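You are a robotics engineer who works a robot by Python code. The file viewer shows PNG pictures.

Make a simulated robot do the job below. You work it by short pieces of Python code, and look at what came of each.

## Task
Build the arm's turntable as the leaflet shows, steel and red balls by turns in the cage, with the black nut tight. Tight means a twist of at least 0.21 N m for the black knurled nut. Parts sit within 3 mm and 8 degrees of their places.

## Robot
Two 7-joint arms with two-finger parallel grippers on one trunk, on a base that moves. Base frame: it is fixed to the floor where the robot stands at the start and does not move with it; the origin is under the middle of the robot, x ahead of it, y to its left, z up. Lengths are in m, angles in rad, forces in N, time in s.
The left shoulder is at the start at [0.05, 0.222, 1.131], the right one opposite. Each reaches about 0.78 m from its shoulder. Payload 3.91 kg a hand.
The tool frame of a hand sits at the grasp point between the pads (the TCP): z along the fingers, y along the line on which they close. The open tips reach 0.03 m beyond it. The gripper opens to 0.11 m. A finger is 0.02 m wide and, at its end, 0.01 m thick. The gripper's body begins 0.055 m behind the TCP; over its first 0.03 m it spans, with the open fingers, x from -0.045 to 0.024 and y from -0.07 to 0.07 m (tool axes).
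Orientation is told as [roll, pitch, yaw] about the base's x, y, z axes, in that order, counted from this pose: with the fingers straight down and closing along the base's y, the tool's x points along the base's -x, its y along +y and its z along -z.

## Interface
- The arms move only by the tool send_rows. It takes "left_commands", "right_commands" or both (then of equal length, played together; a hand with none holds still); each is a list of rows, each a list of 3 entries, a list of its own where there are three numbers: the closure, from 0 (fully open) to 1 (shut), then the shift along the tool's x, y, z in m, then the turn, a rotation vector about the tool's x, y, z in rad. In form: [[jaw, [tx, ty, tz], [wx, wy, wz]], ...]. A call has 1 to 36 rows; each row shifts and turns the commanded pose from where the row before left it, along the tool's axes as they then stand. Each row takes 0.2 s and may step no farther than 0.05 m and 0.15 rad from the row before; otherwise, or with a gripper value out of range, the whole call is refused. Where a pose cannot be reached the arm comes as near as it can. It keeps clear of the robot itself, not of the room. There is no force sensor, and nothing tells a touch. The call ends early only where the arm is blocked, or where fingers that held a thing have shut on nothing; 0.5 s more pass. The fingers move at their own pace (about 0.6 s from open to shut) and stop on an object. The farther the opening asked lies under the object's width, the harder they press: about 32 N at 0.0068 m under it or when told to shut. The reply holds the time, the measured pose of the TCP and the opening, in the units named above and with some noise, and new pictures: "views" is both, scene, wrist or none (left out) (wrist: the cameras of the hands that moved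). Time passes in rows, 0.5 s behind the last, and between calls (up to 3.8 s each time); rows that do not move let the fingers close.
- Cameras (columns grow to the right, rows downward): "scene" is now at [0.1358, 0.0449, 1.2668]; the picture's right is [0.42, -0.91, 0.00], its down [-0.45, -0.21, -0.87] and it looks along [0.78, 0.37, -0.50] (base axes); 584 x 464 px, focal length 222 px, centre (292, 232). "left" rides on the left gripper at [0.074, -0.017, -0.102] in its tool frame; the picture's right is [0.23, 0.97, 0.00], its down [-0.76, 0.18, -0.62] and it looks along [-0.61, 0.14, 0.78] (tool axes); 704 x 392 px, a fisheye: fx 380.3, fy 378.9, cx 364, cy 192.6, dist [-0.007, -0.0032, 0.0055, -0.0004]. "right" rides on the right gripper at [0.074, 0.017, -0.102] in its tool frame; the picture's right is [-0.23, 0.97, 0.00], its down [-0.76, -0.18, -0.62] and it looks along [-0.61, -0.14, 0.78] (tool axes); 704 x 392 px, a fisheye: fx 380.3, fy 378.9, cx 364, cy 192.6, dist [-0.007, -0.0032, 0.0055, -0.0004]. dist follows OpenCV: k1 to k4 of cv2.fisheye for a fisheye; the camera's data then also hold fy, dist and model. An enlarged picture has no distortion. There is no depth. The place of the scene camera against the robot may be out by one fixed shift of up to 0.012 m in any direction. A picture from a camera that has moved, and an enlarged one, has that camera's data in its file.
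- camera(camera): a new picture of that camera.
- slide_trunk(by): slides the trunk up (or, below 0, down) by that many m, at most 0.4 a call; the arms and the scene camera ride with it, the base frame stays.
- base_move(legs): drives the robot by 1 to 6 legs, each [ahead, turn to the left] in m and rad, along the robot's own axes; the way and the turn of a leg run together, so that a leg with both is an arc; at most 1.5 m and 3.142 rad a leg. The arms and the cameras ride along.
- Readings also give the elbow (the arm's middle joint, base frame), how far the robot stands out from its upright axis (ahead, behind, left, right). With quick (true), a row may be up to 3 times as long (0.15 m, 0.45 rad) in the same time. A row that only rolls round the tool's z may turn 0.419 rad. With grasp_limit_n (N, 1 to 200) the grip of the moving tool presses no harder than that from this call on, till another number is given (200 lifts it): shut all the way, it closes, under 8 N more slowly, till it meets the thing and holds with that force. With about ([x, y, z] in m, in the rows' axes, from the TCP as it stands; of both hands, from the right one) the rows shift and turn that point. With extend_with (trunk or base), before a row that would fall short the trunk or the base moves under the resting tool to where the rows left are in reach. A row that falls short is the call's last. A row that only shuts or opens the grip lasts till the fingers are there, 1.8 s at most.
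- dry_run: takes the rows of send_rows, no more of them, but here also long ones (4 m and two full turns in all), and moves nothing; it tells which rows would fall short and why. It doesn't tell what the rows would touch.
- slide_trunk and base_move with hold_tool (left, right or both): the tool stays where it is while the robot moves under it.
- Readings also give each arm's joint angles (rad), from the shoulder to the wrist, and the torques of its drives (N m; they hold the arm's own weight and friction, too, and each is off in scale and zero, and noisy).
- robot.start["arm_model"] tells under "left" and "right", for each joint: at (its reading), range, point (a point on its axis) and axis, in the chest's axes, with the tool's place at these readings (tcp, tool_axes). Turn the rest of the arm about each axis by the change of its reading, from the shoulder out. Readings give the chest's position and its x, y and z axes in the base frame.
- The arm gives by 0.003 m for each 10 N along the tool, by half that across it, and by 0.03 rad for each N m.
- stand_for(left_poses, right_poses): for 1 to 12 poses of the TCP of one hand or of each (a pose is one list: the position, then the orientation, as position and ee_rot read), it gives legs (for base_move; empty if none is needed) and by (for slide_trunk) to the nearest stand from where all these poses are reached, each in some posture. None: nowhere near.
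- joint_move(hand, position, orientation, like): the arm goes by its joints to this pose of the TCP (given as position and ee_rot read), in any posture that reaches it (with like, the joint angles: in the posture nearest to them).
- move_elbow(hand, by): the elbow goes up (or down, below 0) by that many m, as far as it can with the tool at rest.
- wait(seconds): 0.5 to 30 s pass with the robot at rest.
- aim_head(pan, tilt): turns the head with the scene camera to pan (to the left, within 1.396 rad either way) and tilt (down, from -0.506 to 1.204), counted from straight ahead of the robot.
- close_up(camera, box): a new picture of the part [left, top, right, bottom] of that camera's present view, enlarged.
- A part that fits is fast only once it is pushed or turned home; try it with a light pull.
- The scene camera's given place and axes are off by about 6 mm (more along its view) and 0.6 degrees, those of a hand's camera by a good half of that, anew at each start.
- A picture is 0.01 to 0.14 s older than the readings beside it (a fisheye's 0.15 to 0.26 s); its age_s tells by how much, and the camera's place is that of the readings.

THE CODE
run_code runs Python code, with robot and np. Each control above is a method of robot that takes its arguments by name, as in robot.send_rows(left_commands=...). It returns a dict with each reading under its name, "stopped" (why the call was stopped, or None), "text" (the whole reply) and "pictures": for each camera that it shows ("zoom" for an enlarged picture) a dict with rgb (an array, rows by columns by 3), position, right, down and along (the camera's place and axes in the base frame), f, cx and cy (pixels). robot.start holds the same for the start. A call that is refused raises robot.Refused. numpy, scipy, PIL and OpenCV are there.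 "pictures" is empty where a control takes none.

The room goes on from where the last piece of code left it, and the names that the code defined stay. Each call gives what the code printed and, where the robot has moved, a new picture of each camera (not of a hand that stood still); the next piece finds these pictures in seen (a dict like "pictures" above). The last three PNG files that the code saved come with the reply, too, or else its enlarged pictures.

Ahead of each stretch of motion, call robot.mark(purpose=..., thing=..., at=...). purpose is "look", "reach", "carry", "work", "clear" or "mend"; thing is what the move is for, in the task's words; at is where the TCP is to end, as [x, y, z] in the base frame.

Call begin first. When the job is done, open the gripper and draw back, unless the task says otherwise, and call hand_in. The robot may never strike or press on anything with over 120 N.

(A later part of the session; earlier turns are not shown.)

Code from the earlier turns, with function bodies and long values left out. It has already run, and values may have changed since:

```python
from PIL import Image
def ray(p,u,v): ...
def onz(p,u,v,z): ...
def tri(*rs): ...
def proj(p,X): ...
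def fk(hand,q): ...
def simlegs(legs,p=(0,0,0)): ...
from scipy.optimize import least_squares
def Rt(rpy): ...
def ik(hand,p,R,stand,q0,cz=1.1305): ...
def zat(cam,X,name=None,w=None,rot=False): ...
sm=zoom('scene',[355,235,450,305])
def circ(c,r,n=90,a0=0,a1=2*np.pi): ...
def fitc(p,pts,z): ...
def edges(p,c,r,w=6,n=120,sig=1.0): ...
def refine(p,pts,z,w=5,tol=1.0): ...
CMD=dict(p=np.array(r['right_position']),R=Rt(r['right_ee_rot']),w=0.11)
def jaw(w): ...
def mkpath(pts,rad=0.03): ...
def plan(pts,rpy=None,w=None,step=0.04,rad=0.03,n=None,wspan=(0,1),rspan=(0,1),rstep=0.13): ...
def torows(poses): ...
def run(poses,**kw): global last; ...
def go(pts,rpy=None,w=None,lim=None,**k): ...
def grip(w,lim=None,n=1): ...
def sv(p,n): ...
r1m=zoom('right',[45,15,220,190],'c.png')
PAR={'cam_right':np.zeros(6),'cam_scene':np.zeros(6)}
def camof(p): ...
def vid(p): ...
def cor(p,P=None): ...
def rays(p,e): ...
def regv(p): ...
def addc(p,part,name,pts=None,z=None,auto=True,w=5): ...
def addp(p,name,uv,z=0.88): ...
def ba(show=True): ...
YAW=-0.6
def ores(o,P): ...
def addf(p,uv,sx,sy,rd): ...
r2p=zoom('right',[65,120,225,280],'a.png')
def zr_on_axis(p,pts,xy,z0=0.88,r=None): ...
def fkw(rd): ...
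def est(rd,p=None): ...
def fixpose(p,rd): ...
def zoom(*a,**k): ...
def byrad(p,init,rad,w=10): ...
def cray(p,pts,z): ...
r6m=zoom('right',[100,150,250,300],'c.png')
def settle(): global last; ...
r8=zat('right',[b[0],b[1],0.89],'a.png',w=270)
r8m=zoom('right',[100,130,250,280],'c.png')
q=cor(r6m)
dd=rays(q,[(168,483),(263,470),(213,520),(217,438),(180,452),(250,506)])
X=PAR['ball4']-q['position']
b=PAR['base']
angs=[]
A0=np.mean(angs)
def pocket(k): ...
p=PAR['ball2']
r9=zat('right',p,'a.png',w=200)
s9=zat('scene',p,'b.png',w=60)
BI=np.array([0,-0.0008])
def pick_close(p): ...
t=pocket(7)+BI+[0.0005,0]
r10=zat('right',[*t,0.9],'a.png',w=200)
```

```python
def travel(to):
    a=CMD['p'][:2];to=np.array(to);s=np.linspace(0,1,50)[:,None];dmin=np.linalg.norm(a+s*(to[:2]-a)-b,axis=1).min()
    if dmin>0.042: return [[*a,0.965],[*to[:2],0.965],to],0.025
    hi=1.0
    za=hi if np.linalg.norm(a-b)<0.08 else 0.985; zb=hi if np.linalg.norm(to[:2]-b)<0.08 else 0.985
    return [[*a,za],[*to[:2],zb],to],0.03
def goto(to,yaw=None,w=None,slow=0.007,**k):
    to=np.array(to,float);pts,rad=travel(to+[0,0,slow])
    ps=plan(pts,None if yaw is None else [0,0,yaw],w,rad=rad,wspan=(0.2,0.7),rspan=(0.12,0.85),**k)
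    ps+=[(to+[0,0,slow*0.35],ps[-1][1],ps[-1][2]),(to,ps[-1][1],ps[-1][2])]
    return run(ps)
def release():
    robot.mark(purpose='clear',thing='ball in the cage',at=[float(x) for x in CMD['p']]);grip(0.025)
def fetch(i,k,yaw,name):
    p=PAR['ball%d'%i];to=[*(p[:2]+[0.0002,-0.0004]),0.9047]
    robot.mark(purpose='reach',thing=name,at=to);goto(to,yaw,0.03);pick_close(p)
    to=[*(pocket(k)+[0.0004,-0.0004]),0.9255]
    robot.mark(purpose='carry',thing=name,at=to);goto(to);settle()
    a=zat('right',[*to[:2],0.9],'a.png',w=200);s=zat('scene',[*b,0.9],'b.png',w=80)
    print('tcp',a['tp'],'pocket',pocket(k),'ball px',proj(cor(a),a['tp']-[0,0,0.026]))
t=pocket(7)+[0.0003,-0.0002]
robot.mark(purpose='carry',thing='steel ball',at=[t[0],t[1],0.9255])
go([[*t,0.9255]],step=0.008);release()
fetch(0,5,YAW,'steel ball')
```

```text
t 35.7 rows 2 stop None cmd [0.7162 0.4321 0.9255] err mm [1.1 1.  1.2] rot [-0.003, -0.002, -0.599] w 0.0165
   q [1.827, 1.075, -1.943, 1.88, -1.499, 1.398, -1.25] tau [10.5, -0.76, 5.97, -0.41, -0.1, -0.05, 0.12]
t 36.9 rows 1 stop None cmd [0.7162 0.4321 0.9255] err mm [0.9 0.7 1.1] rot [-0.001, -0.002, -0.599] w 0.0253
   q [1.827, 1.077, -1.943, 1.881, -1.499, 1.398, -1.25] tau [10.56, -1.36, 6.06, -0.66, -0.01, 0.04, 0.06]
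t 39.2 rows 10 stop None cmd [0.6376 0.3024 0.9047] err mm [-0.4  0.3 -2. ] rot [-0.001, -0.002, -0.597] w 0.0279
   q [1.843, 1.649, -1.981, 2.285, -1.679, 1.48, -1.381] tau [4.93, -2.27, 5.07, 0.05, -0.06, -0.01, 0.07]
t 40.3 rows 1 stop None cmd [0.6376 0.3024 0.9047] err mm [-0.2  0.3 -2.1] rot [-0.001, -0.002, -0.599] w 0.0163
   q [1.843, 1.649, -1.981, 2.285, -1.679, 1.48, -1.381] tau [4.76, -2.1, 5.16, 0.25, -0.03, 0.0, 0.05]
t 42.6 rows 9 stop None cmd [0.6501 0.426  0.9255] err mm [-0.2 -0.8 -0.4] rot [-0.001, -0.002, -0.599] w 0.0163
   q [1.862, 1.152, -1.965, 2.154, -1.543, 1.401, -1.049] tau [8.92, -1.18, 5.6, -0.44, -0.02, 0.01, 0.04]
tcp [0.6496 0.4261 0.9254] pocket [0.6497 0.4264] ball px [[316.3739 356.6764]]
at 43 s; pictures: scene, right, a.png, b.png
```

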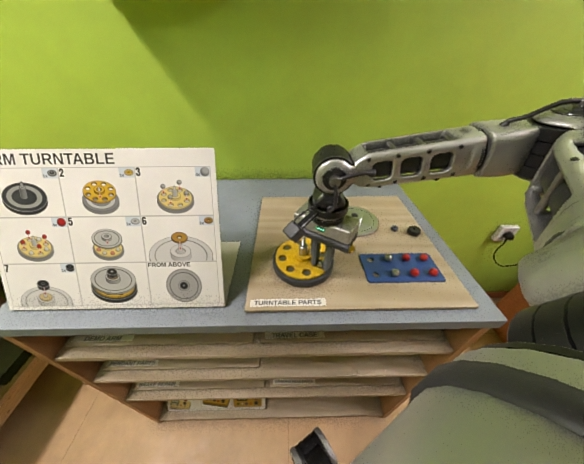

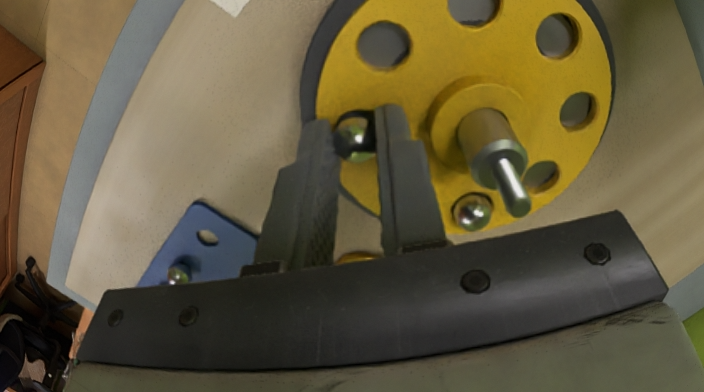

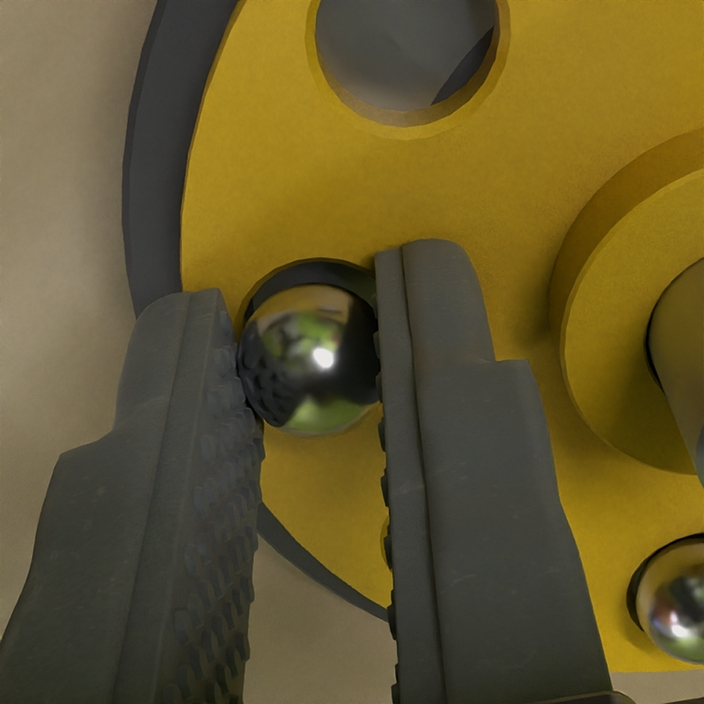

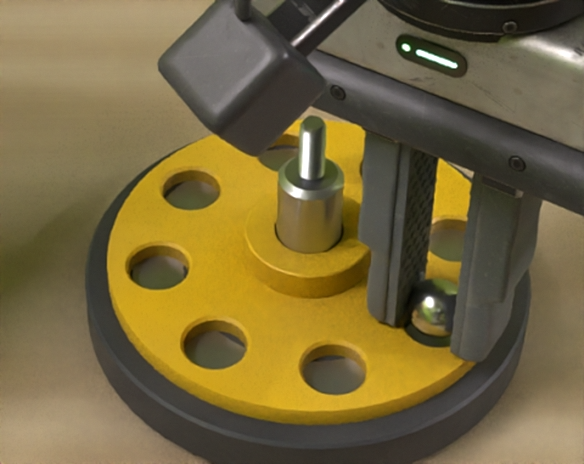

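```python
def fetch(i,k,yaw,name):
    p=PAR['ball%d'%i];to=[*(p[:2]+[0.0002,-0.0004]),0.9052]
    robot.mark(purpose='reach',thing=name,at=to);goto(to,yaw,0.03);pick_close(p)
    SNAP.append((zoom('right',[230,60,500,330]),zoom('right',[400,30,700,330])))
    to=[*(pocket(k)+[0.0003,-0.0002]),0.9255]
    robot.mark(purpose='carry',thing=name,at=to);goto(to);settle()
    a=zat('right',[*to[:2],0.9],'a.png',w=200);s=zat('scene',[*b,0.9],'b.png',w=80)
    print('tcp',a['tp'],'pocket',pocket(k),'ball px',proj(cor(a),a['tp']-[0,0,0.026]))
SNAP=[]
release();fetch(3,1,YAW,'steel ball')
```

```text
t 43.9 rows 1 stop None cmd [0.6501 0.426  0.9255] err mm [-0.  -0.7 -0.5] rot [-0.001, -0.002, -0.599] w 0.0246
   q [1.862, 1.152, -1.965, 2.152, -1.543, 1.401, -1.051] tau [9.11, -1.39, 5.43, -0.33, -0.01, 0.03, 0.06]
t 46.4 rows 11 stop None cmd [0.6822 0.2599 0.9052] err mm [ 0.8 -0.7  0.2] rot [0.004, -0.003, -0.6] w 0.0287
   q [1.93, 1.698, -2.026, 2.093, -1.66, 1.504, -1.618] tau [4.89, -2.6, 5.68, 0.26, -0.03, 0.03, 0.06]
t 47.7 rows 1 stop None cmd [0.6822 0.2599 0.9052] err mm [ 0.7 -0.8  0.2] rot [0.004, -0.003, -0.6] w 0.0165
   q [1.93, 1.698, -2.026, 2.093, -1.66, 1.504, -1.618] tau [5.04, -2.91, 5.7, 0.26, 0.0, 0.03, 0.05]
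t 51.0 rows 15 stop None cmd [0.7104 0.4983 0.9255] err mm [-0.5 -0.4  0.9] rot [-0.001, -0.002, -0.597] w 0.0165
   q [1.805, 0.859, -1.93, 1.778, -1.457, 1.365, -1.143] tau [12.06, -0.57, 5.91, -0.59, -0.07, -0.03, 0.09]
tcp [0.7105 0.4987 0.9258] pocket [0.7101 0.4985] ball px [[335.0819 360.9084]]
at 52 s; pictures: scene, right, a.png, b.png
```

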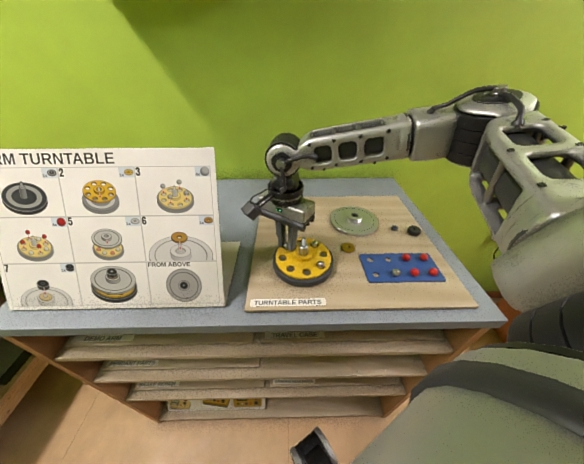

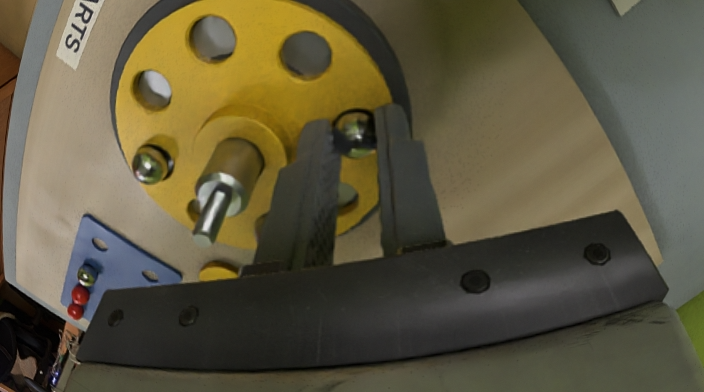

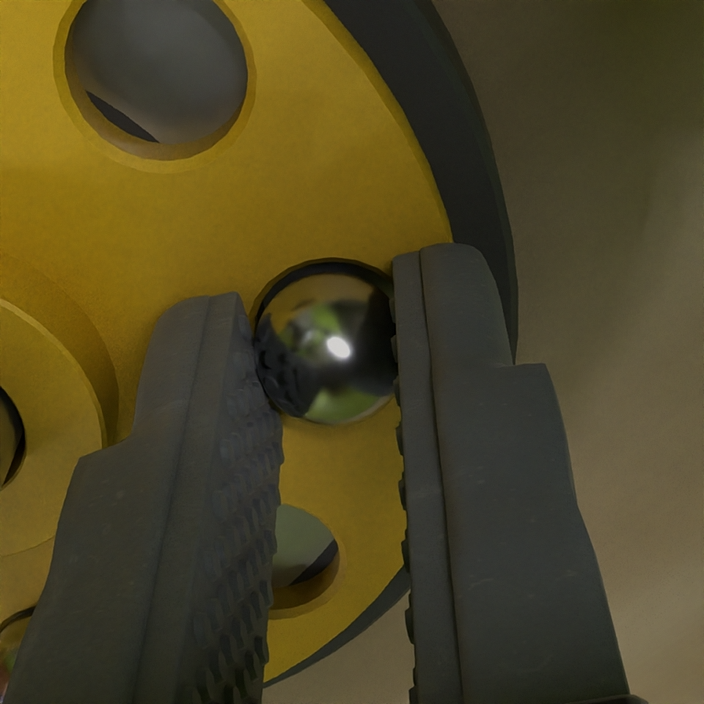

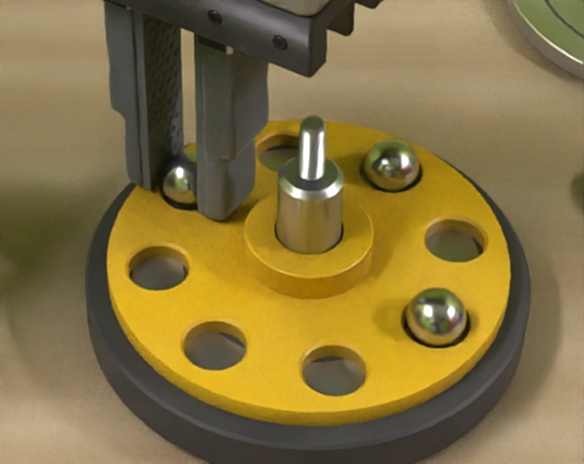

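```python
release();fetch(1,3,YAW,'steel ball')
```

```text
t 52.1 rows 1 stop None cmd [0.7104 0.4983 0.9255] err mm [-0.5 -0.3  1.2] rot [-0.001, -0.002, -0.597] w 0.0247
   q [1.805, 0.859, -1.93, 1.78, -1.457, 1.365, -1.143] tau [12.05, -0.66, 6.0, -0.92, -0.02, 0.04, 0.05]
t 55.4 rows 15 stop None cmd [0.637  0.2607 0.9052] err mm [-1.1 -0.6  0.6] rot [-0.001, 0.0, -0.597] w 0.0306
   q [1.967, 1.815, -2.051, 2.267, -1.703, 1.559, -1.548] tau [3.66, -3.47, 5.19, 0.35, -0.05, -0.02, 0.08]
t 56.8 rows 1 stop None cmd [0.637  0.2607 0.9052] err mm [-0.2 -0.4  1.8] rot [-0.001, 0.0, -0.597] w 0.0165
   q [1.967, 1.815, -2.049, 2.267, -1.702, 1.56, -1.548] tau [3.73, -3.17, 5.27, 0.32, 0.01, 0.05, 0.04]
t 60.2 rows 15 stop None cmd [0.6442 0.4924 0.9255] err mm [ 0.4  1.  -0.4] rot [-0.001, 0.0, -0.597] w 0.0165
   q [1.84, 0.902, -1.946, 2.044, -1.494, 1.353, -0.923] tau [10.6, -1.09, 5.63, -0.69, -0.07, 0.0, 0.08]
tcp [0.6441 0.4924 0.9261] pocket [0.6439 0.4926] ball px [[324.1663 368.0661]]
at 61 s; pictures: scene, right, a.png, b.png
```

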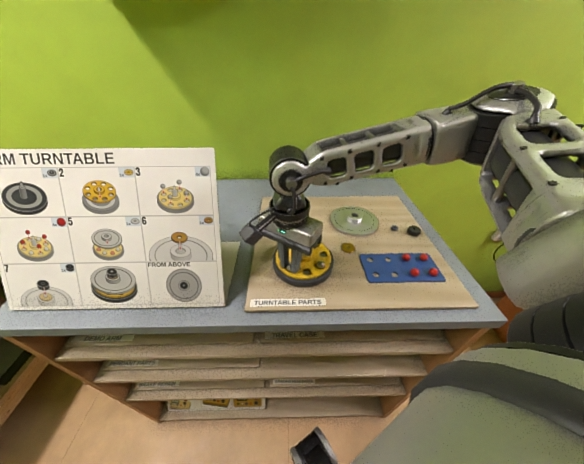

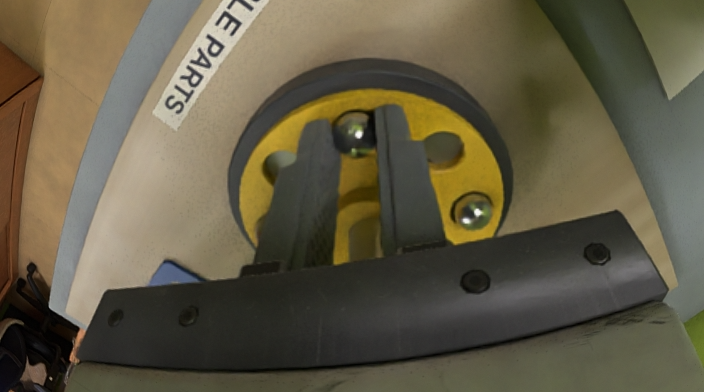

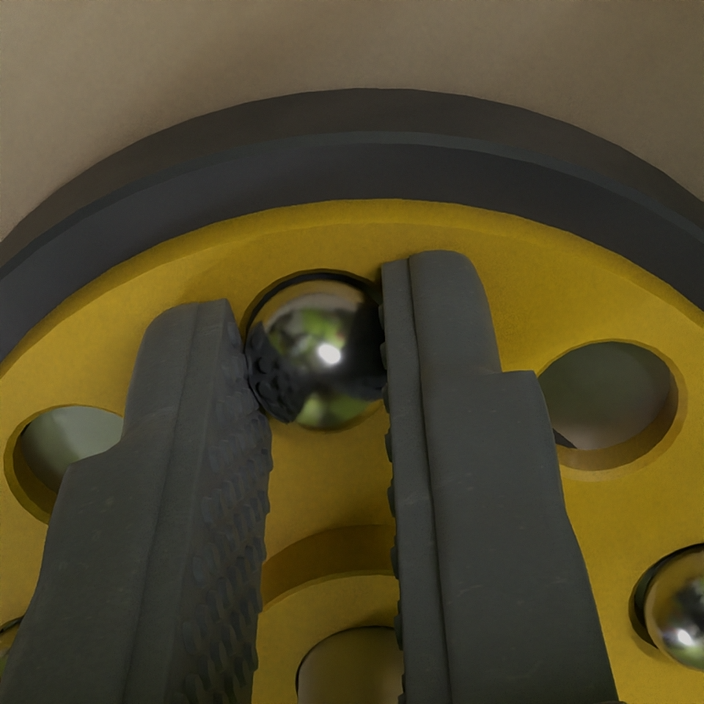

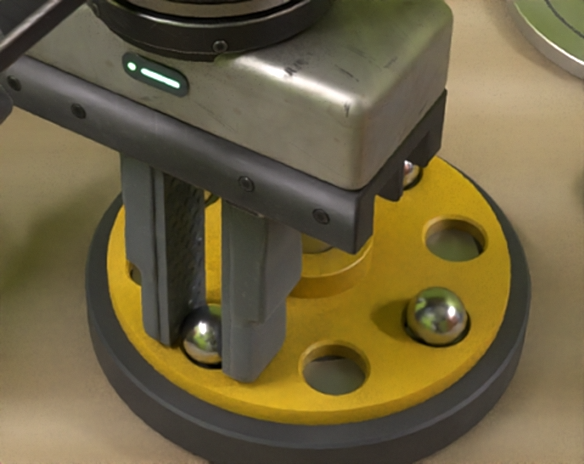

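```python
release();fetch(6,2,-0.3,'red ball')
```

```text
t 61.3 rows 1 stop None cmd [0.6442 0.4924 0.9255] err mm [ 0.4  1.  -0.3] rot [-0.001, 0.0, -0.597] w 0.0245
   q [1.84, 0.902, -1.946, 2.044, -1.494, 1.353, -0.923] tau [10.71, -0.82, 5.69, -0.8, -0.02, 0.02, 0.05]
t 64.8 rows 16 stop None cmd [0.6814 0.2181 0.9052] err mm [ 0.4 -0.2  1.2] rot [-0.002, 0.0, -0.3] w 0.0304
   q [1.962, 1.817, -2.016, 2.061, -1.684, 1.559, -2.058] tau [3.82, -2.97, 5.75, 0.57, -0.09, 0.01, 0.09]
t 66.1 rows 1 stop None cmd [0.6814 0.2181 0.9052] err mm [ 0.3 -0.2  1.1] rot [-0.002, 0.0, -0.3] w 0.0167
   q [1.962, 1.819, -2.016, 2.061, -1.684, 1.559, -2.058] tau [4.01, -3.48, 5.69, 0.32, -0.01, 0.04, 0.06]
t 69.9 rows 17 stop None cmd [0.6761 0.5091 0.9255] err mm [-1.3 -0.9  0.3] rot [-0.002, 0.0, -0.3] w 0.0167
   q [1.838, 0.838, -1.96, 1.892, -1.459, 1.339, -1.314] tau [11.31, -0.17, 5.67, -0.57, -0.1, -0.03, 0.03]
tcp [0.6754 0.5082 0.9258] pocket [0.6758 0.5093] ball px [[320.5186 370.4563]]
at 70 s; pictures: scene, right, a.png, b.png
```

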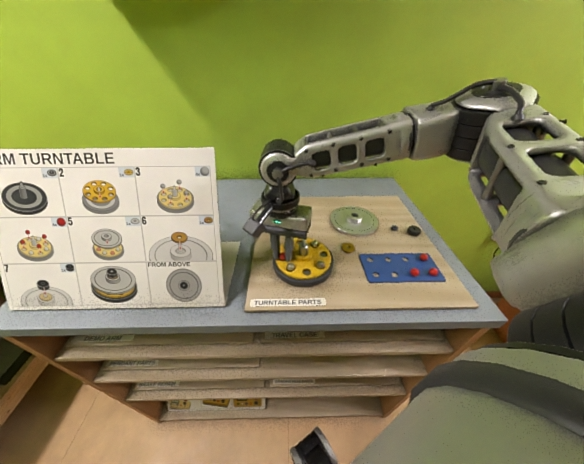

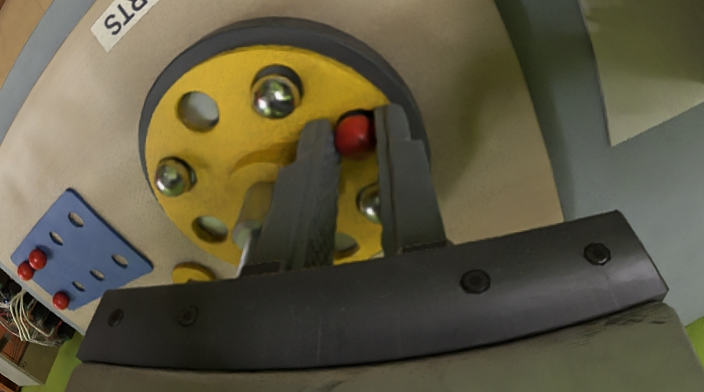

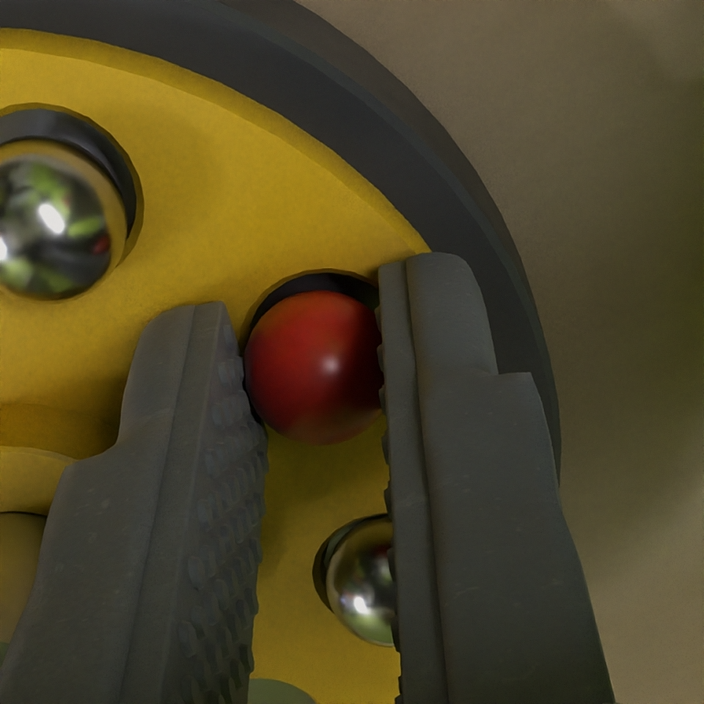

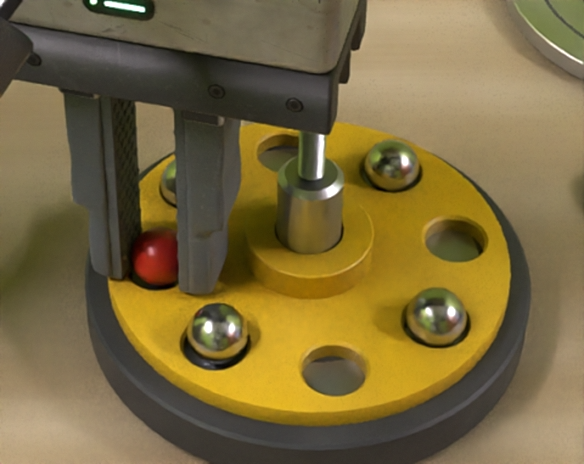

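```python
X=[*pocket(3),0.896]
ra=zat('right',X,'a.png',w=117);sa=zat('scene',X,'b.png',w=40)
for p_ in (ra,sa): print(proj(cor(p_),X))
rb2=zat('right',[*pocket(5),0.896],'c.png',w=117);print(proj(cor(rb2),[*pocket(5),0.896]))
```

```text
[[330.4312 376.6458]]
[[332.0374 235.8172]]
[[344.6513 369.4502]]
at 70 s; pictures: a.png, b.png, c.png
```

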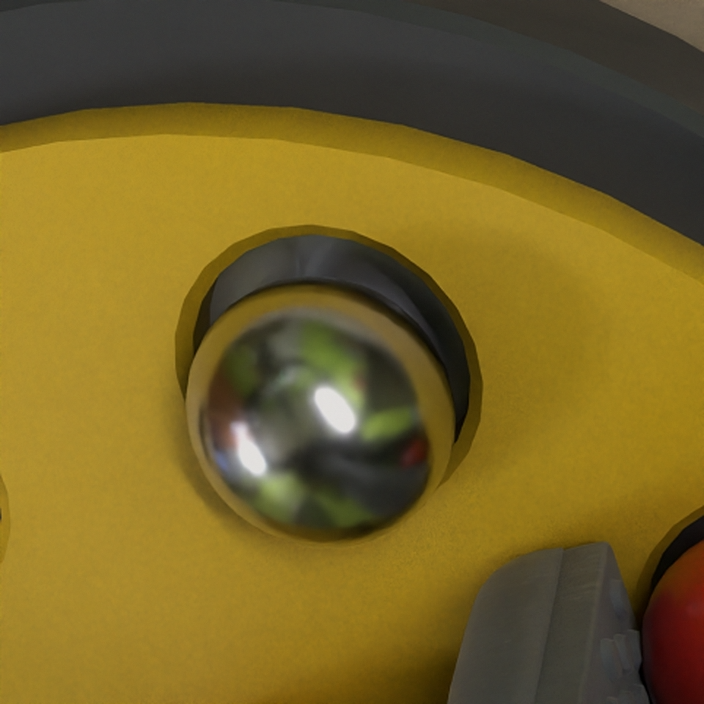

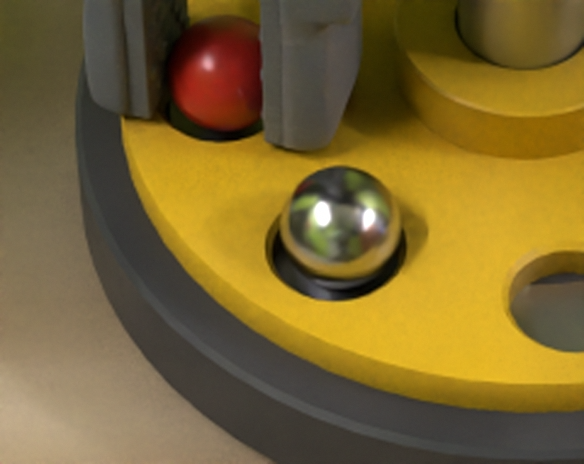

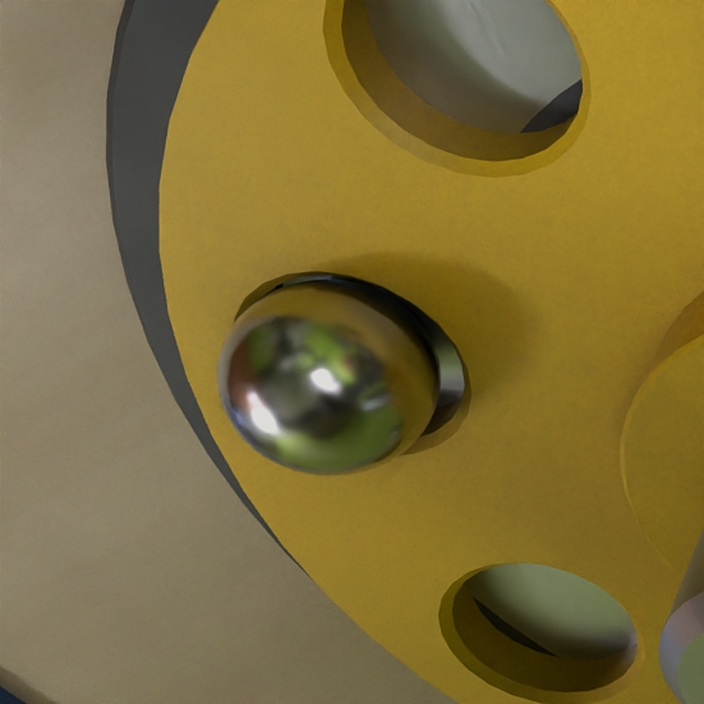

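```python
def sph(obs,X0):
    def f(X): return np.concatenate([np.linalg.norm(np.cross(rays(cor(p_),e),X-cor(p_)['position']),axis=1)-0.009 for p_,e in obs])*1e3
    s=least_squares(f,X0);return s.x,s.fun.round(2)
print(sph([(ra,[(186,410),(330,545),(225,502),(430,500)]),(sa,[(342,165),(280,222),(298,183),(388,186)])],X),X)
print(fitc(cor(ra),[(175,350),(315,224),(482,385),(220,258),(440,280),(458,468)],0.8923),fitc(cor(sa),[(265,245),(330,301),(408,245),(385,287)],0.8923))
s_=zat('scene',[*pocket(5),0.896],'a.png',w=40);print(proj(cor(s_),[*pocket(5),0.896]))
```

```text
(array([0.6453, 0.4911, 0.8966]), array([ 0.09,  0.16,  0.31,  0.23, -0.27,  0.2 , -0.04, -0.21])) [np.float64(0.6438710082195591), np.float64(0.4926478989862485), 0.896]
[0.6448 0.4911 0.8923 0.0107] [0.6451 0.4919 0.8923 0.0106]
[[317.0598 236.32  ]]
at 70 s; pictures: a.png
```

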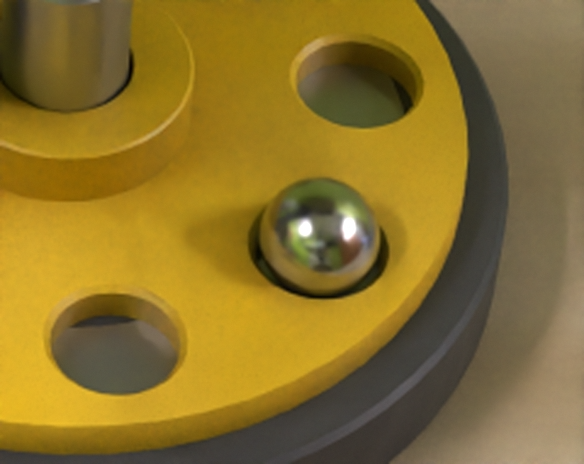

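```python
release();fetch(4,6,-0.3,'red ball')
```

```text
t 70.9 rows 1 stop None cmd [0.6761 0.5091 0.9255] err mm [-1.3 -1.1  0.3] rot [-0.002, 0.0, -0.3] w 0.0249
   q [1.838, 0.838, -1.96, 1.894, -1.459, 1.339, -1.314] tau [11.62, -0.51, 5.86, -0.87, -0.02, 0.03, 0.05]
t 74.6 rows 17 stop None cmd [0.6363 0.2188 0.9052] err mm [-1.3 -0.5  0.9] rot [-0.004, -0.004, -0.301] w 0.0306
   q [1.857, 1.943, -1.916, 2.241, -1.703, 1.576, -2.007] tau [2.31, -2.51, 5.17, 0.48, -0.04, 0.02, 0.05]
t 76.0 rows 1 stop None cmd [0.6363 0.2188 0.9052] err mm [-1.2 -0.1  1. ] rot [-0.002, -0.004, -0.301] w 0.0166
   q [1.859, 1.943, -1.915, 2.241, -1.703, 1.574, -2.007] tau [2.64, -2.38, 5.25, 0.31, -0.03, 0.11, 0.05]
t 78.7 rows 12 stop None cmd [0.6843 0.4155 0.9255] err mm [-0.5 -0.5  1.1] rot [-0.002, -0.004, -0.301] w 0.0166
   q [1.805, 1.171, -1.897, 2.033, -1.543, 1.433, -1.477] tau [9.22, -0.68, 5.83, -0.55, -0.07, -0.01, 0.02]
tcp [0.6859 0.4154 0.927 ] pocket [0.684  0.4157] ball px [[330.1129 376.1357]]
at 79 s; pictures: scene, right, a.png, b.png
```

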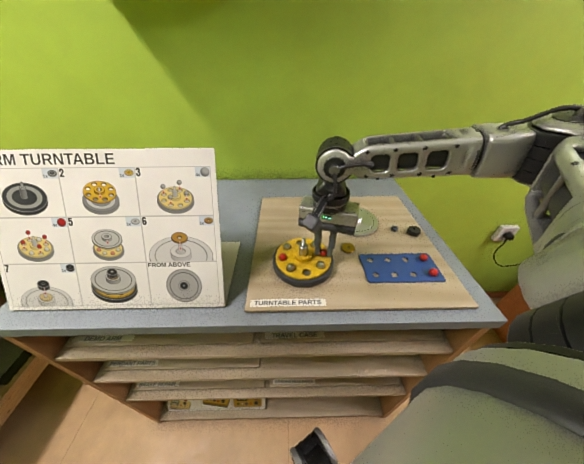

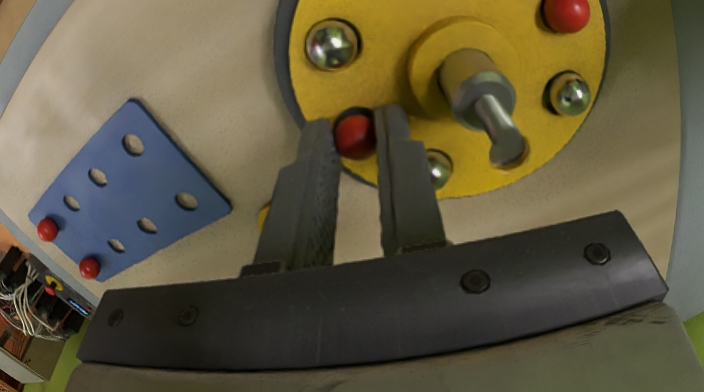

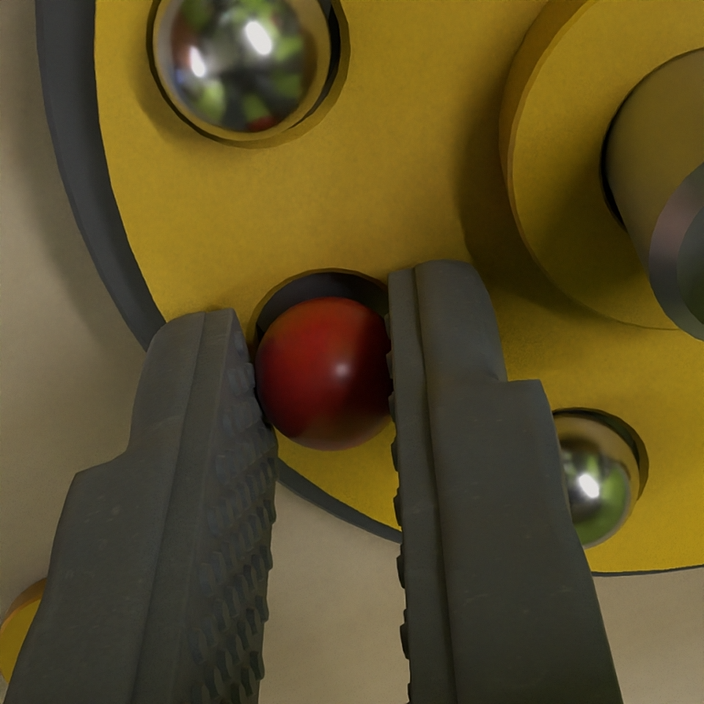

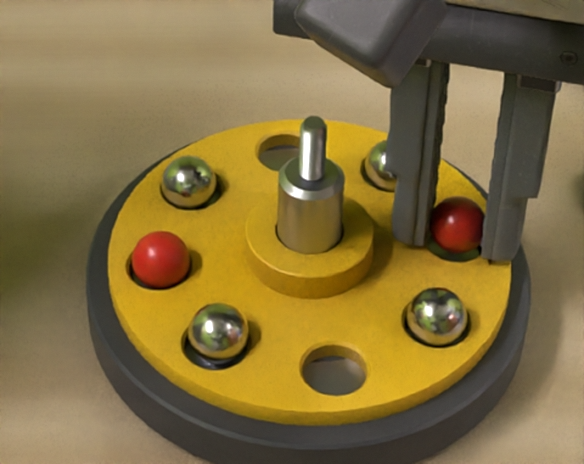

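```python
release();fetch(5,4,-1.1,'red ball')
```

```text
t 79.8 rows 1 stop None cmd [0.6843 0.4155 0.9255] err mm [-0.5 -0.6  1.3] rot [-0.002, -0.004, -0.301] w 0.0242
   q [1.805, 1.171, -1.897, 2.033, -1.543, 1.435, -1.477] tau [9.56, -1.14, 5.79, -0.42, -0.01, 0.03, 0.04]
t 82.9 rows 14 stop None cmd [0.6357 0.1768 0.9052] err mm [-0.  -0.8  0.1] rot [0.001, -0.002, -1.105] w 0.0304
   q [1.819, 2.044, -1.857, 2.176, -1.702, 1.581, -1.372] tau [1.41, -2.43, 5.44, 0.27, -0.04, 0.0, 0.06]
t 84.2 rows 1 stop None cmd [0.6357 0.1768 0.9052] err mm [-0.  -0.8  0.1] rot [0.001, -0.002, -1.105] w 0.0167
   q [1.819, 2.042, -1.857, 2.176, -1.702, 1.581, -1.372] tau [1.61, -2.07, 5.46, 0.34, 0.0, 0.05, 0.05]
t 87.5 rows 15 stop None cmd [0.6334 0.4581 0.9255] err mm [ 0.   1.4 -1.4] rot [0.001, -0.001, -1.105] w 0.0167
   q [1.738, 1.049, -1.82, 2.154, -1.56, 1.44, -0.428] tau [9.52, -0.63, 5.55, -0.28, -0.08, -0.01, 0.08]
tcp [0.6338 0.4586 0.9257] pocket [0.6331 0.4583] ball px [[328.4997 357.8684]]
at 88 s; pictures: scene, right, a.png, b.png
```

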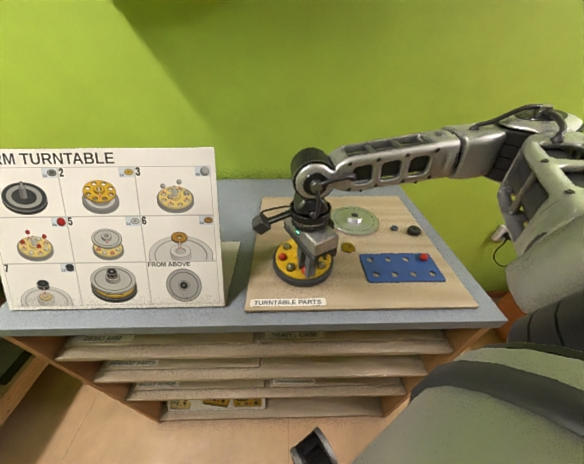

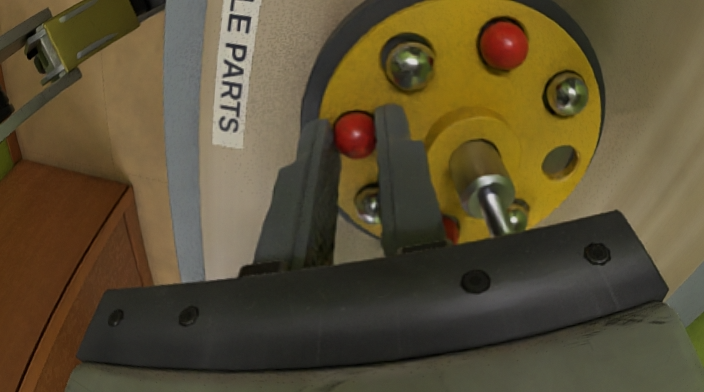

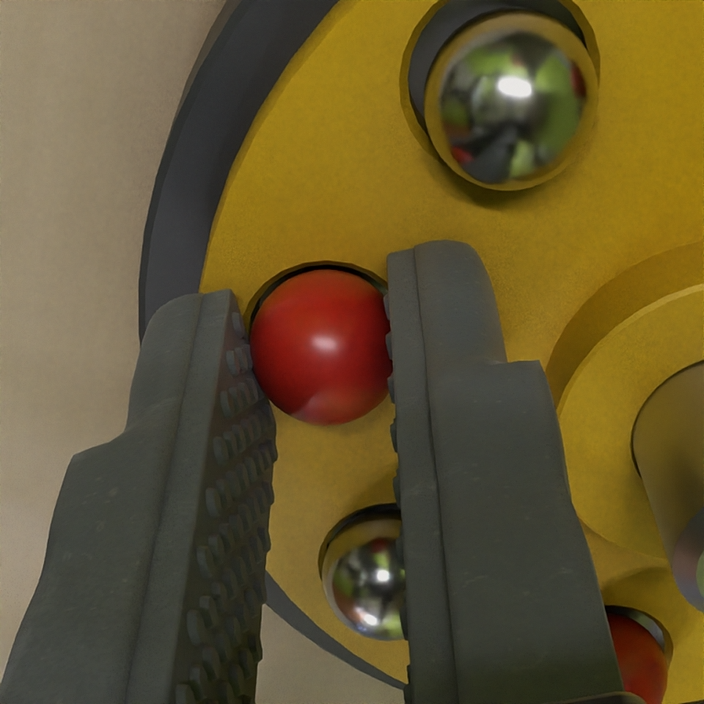

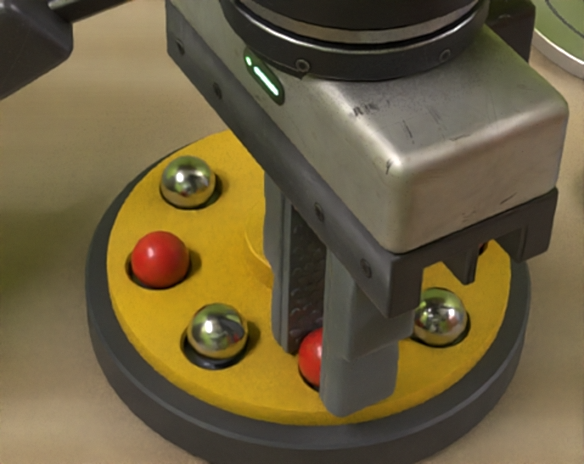

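```python
release();fetch(7,0,-1.1,'red ball')
Image.fromarray(SNAP[-1][1]['rgb']).save('c.png')
```

```text
t 88.6 rows 1 stop None cmd [0.6334 0.4581 0.9255] err mm [-0.1  1.3 -1.2] rot [0.002, -0.003, -1.102] w 0.0244
   q [1.738, 1.049, -1.82, 2.154, -1.559, 1.442, -0.428] tau [9.63, -0.36, 5.49, -0.32, -0.03, 0.03, 0.05]
t 92.0 rows 15 stop None cmd [0.6808 0.1761 0.9052] err mm [1.1 1.  1.3] rot [0.0, -0.003, -1.102] w 0.0307
   q [1.847, 1.901, -1.894, 2.005, -1.681, 1.553, -1.401] tau [2.94, -2.0, 6.16, 0.14, -0.02, 0.1, 0.02]
t 93.3 rows 1 stop None cmd [0.6808 0.1761 0.9052] err mm [1.1 0.7 1.3] rot [0.0, -0.003, -1.102] w 0.0166
   q [1.847, 1.901, -1.894, 2.005, -1.681, 1.553, -1.401] tau [3.19, -2.52, 5.79, 0.3, -0.02, 0.02, 0.05]
t 96.6 rows 15 stop None cmd [0.727  0.4664 0.9255] err mm [-0.4 -0.   0. ] rot [0.0, -0.003, -1.102] w 0.0166
   q [1.716, 0.965, -1.808, 1.778, -1.517, 1.442, -0.721] tau [11.41, -0.85, 6.13, -0.75, -0.07, 0.05, 0.09]
tcp [0.7271 0.4669 0.9269] pocket [0.7267 0.4666] ball px [[331.4262 365.628 ]]
at 97 s; pictures: scene, right, a.png, b.png, c.png
```

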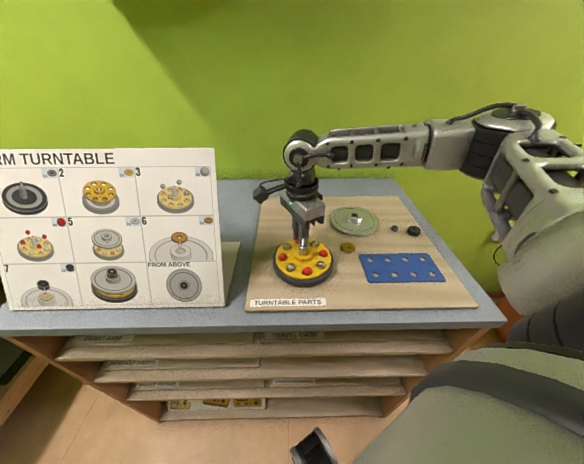

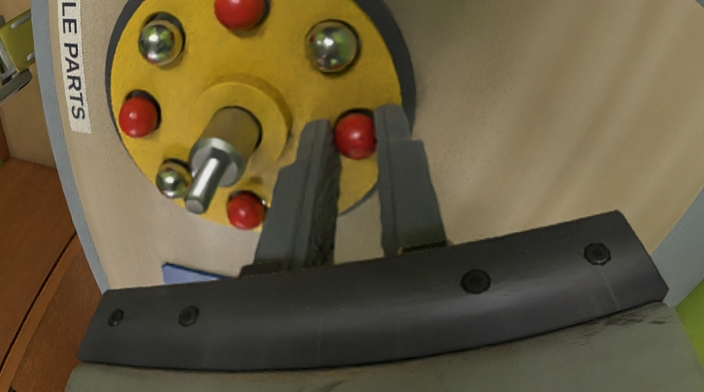

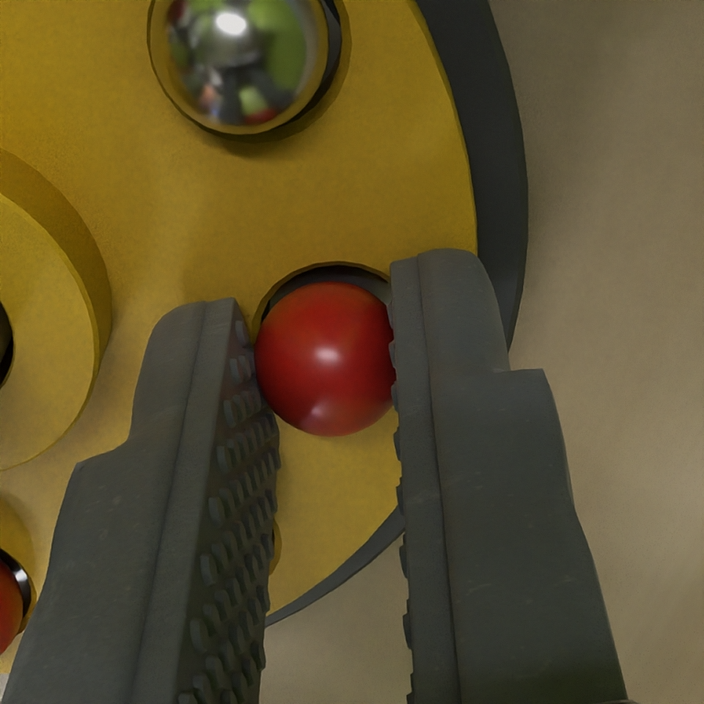

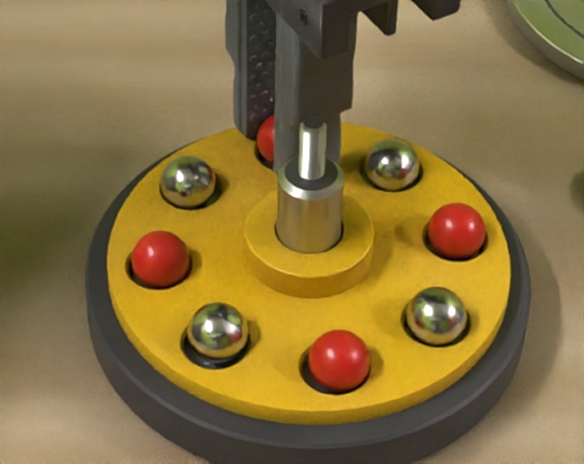

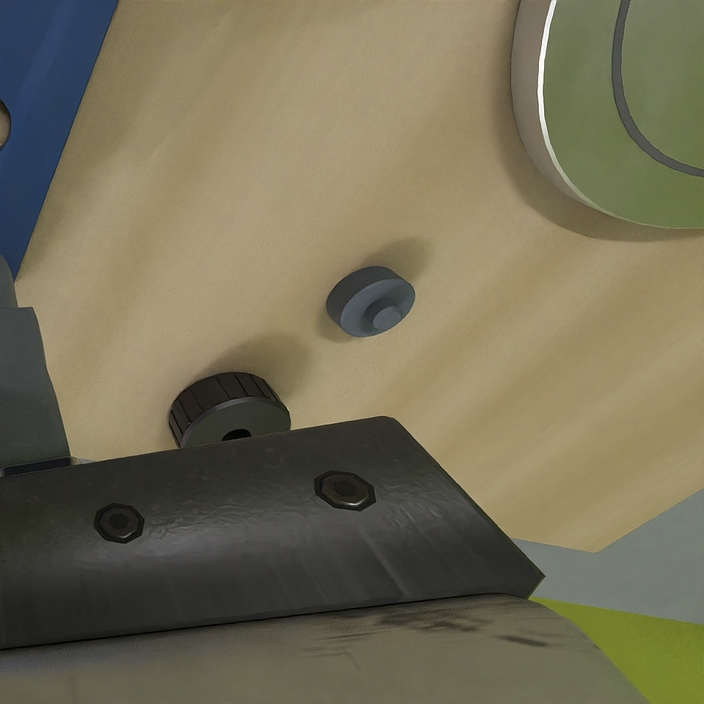

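```python
c=PAR['plate']
hub=zr_on_axis(r2p,[(280,425),(345,377),(522,482),(490,527)],c,0.89);dk=zr_on_axis(r2p,[(130,305),(320,176),(560,240),(480,580),(250,493)],c,0.877)
print(c,hub,dk,PAR['plate.hole'])
assert 0.02<hub[1]<0.025 and 0.874<dk[0]<0.879
release()
to=[c[0],c[1]-0.0003,dk[0]+0.0335]
robot.mark(purpose='reach',thing='top plate',at=to);goto(to,YAW,0.06);settle()
r11=zat('right',[*c,0.89],'a.png',w=220);s11=zat('scene',[*b,0.9],'b.png',w=80);s11p=zat('scene',[*c,0.89],'c.png',w=70)
print(r11['tp'],byrad(r11,np.r_[c,PAR['plate.hole']],0.0105,w=14))
```

```text
[0.8377 0.3034] [0.8908 0.0216] [0.8766 0.0556] [0.8906 0.0105]
t 97.7 rows 1 stop None cmd [0.727  0.4664 0.9255] err mm [0.3 0.3 1.7] rot [0.0, -0.003, -1.102] w 0.0246
   q [1.716, 0.965, -1.808, 1.775, -1.515, 1.442, -0.724] tau [11.21, -0.24, 6.19, -0.74, 0.01, 0.06, 0.01]
t 100.5 rows 12 stop None cmd [0.8377 0.3031 0.9101] err mm [ 0.6 -1.   0.5] rot [0.004, -0.001, -0.604] w 0.0596
   q [1.721, 1.189, -1.871, 1.375, -1.485, 1.421, -1.848] tau [10.28, -1.46, 5.9, -0.99, 0.02, -0.03, 0.02]
[0.8382 0.3027 0.9115] (array([0.8384, 0.3016, 0.8899]), 115)
at 101 s; pictures: scene, right, a.png, b.png, c.png
```

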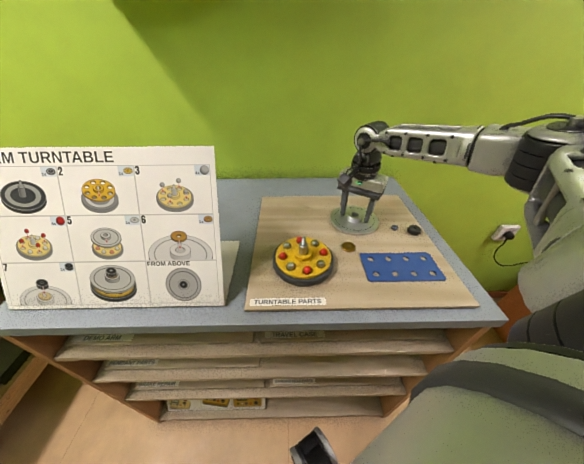

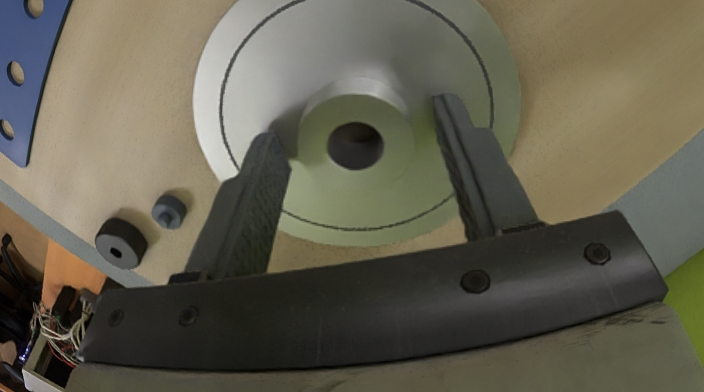

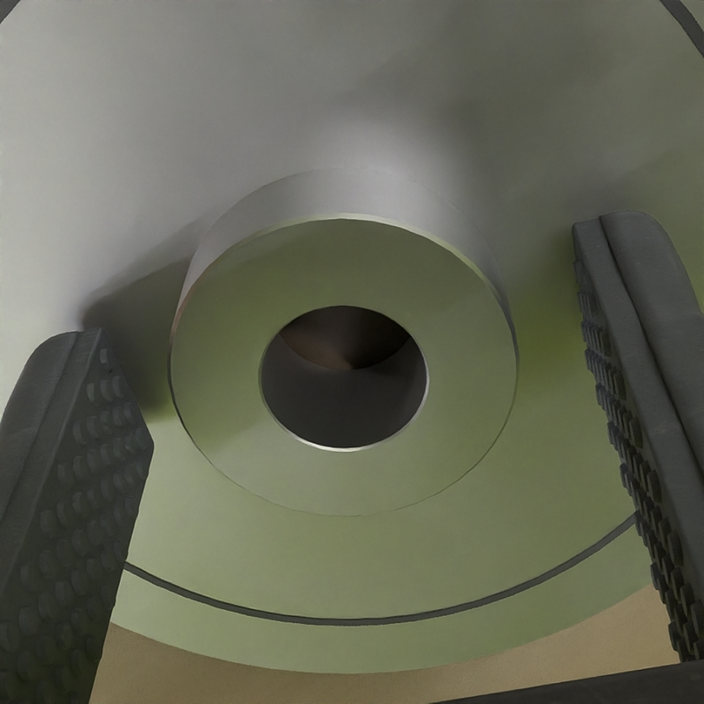

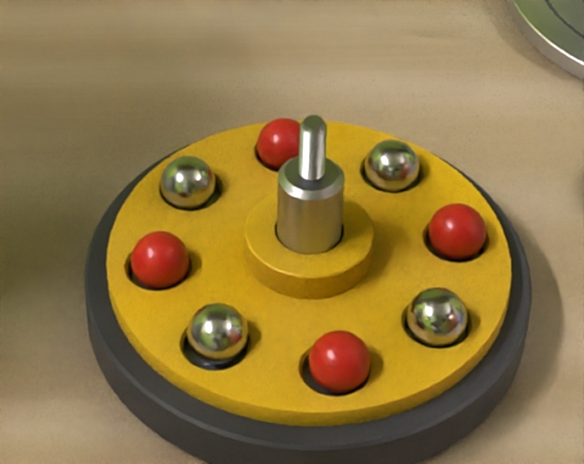

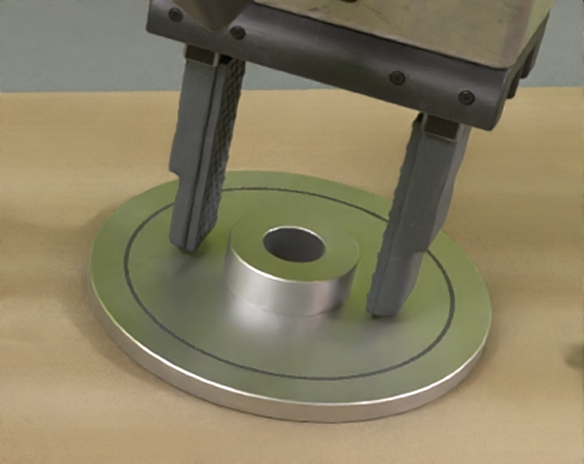

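```python
r11n=zoom('right',[80,170,200,290],'c.png')
x=grip(0,lim=30);assert 0.04<x['right_grip_width']<0.045
to=[b[0],b[1]+0.0003,0.972]
robot.mark(purpose='carry',thing='top plate',at=to)
ps=plan([[*CMD['p'][:2],1.015],[to[0],to[1],1.015],[to[0],to[1],0.995]],rad=0.045)
ps+=[(np.array([to[0],to[1],z]),CMD['R'],0) for z in (0.988,0.980,0.975,0.972)]
run(ps);settle()
r12=zat('right',[*b,0.95],'a.png',w=130);s12=zat('scene',[*b,0.945],'b.png',w=50)
print(r12['tp'],proj(cor(r12),PAR['tip']),proj(cor(s12),PAR['tip']))
```

```text
t 101.9 rows 1 stop None cmd [0.8377 0.3031 0.9101] err mm [ 0.6 -0.8  0.7] rot [0.002, -0.003, -0.597] w 0.0438
   q [1.721, 1.189, -1.871, 1.374, -1.485, 1.422, -1.855] tau [10.68, -1.15, 5.91, -0.7, 0.01, 0.03, 0.06]
t 105.4 rows 16 stop None cmd [0.6799 0.4628 0.972 ] err mm [0.6 1.7 1. ] rot [0.003, -0.001, -0.597] w 0.0438
   q [1.819, 1.018, -1.763, 1.969, -1.447, 1.538, -1.091] tau [11.72, -0.92, 7.03, -1.09, -0.05, -0.01, 0.04]
[0.681  0.4638 0.9736] [[307.3667 332.5132]] [[318.6859 236.3594]]
at 106 s; pictures: scene, right, c.png, a.png, b.png
```

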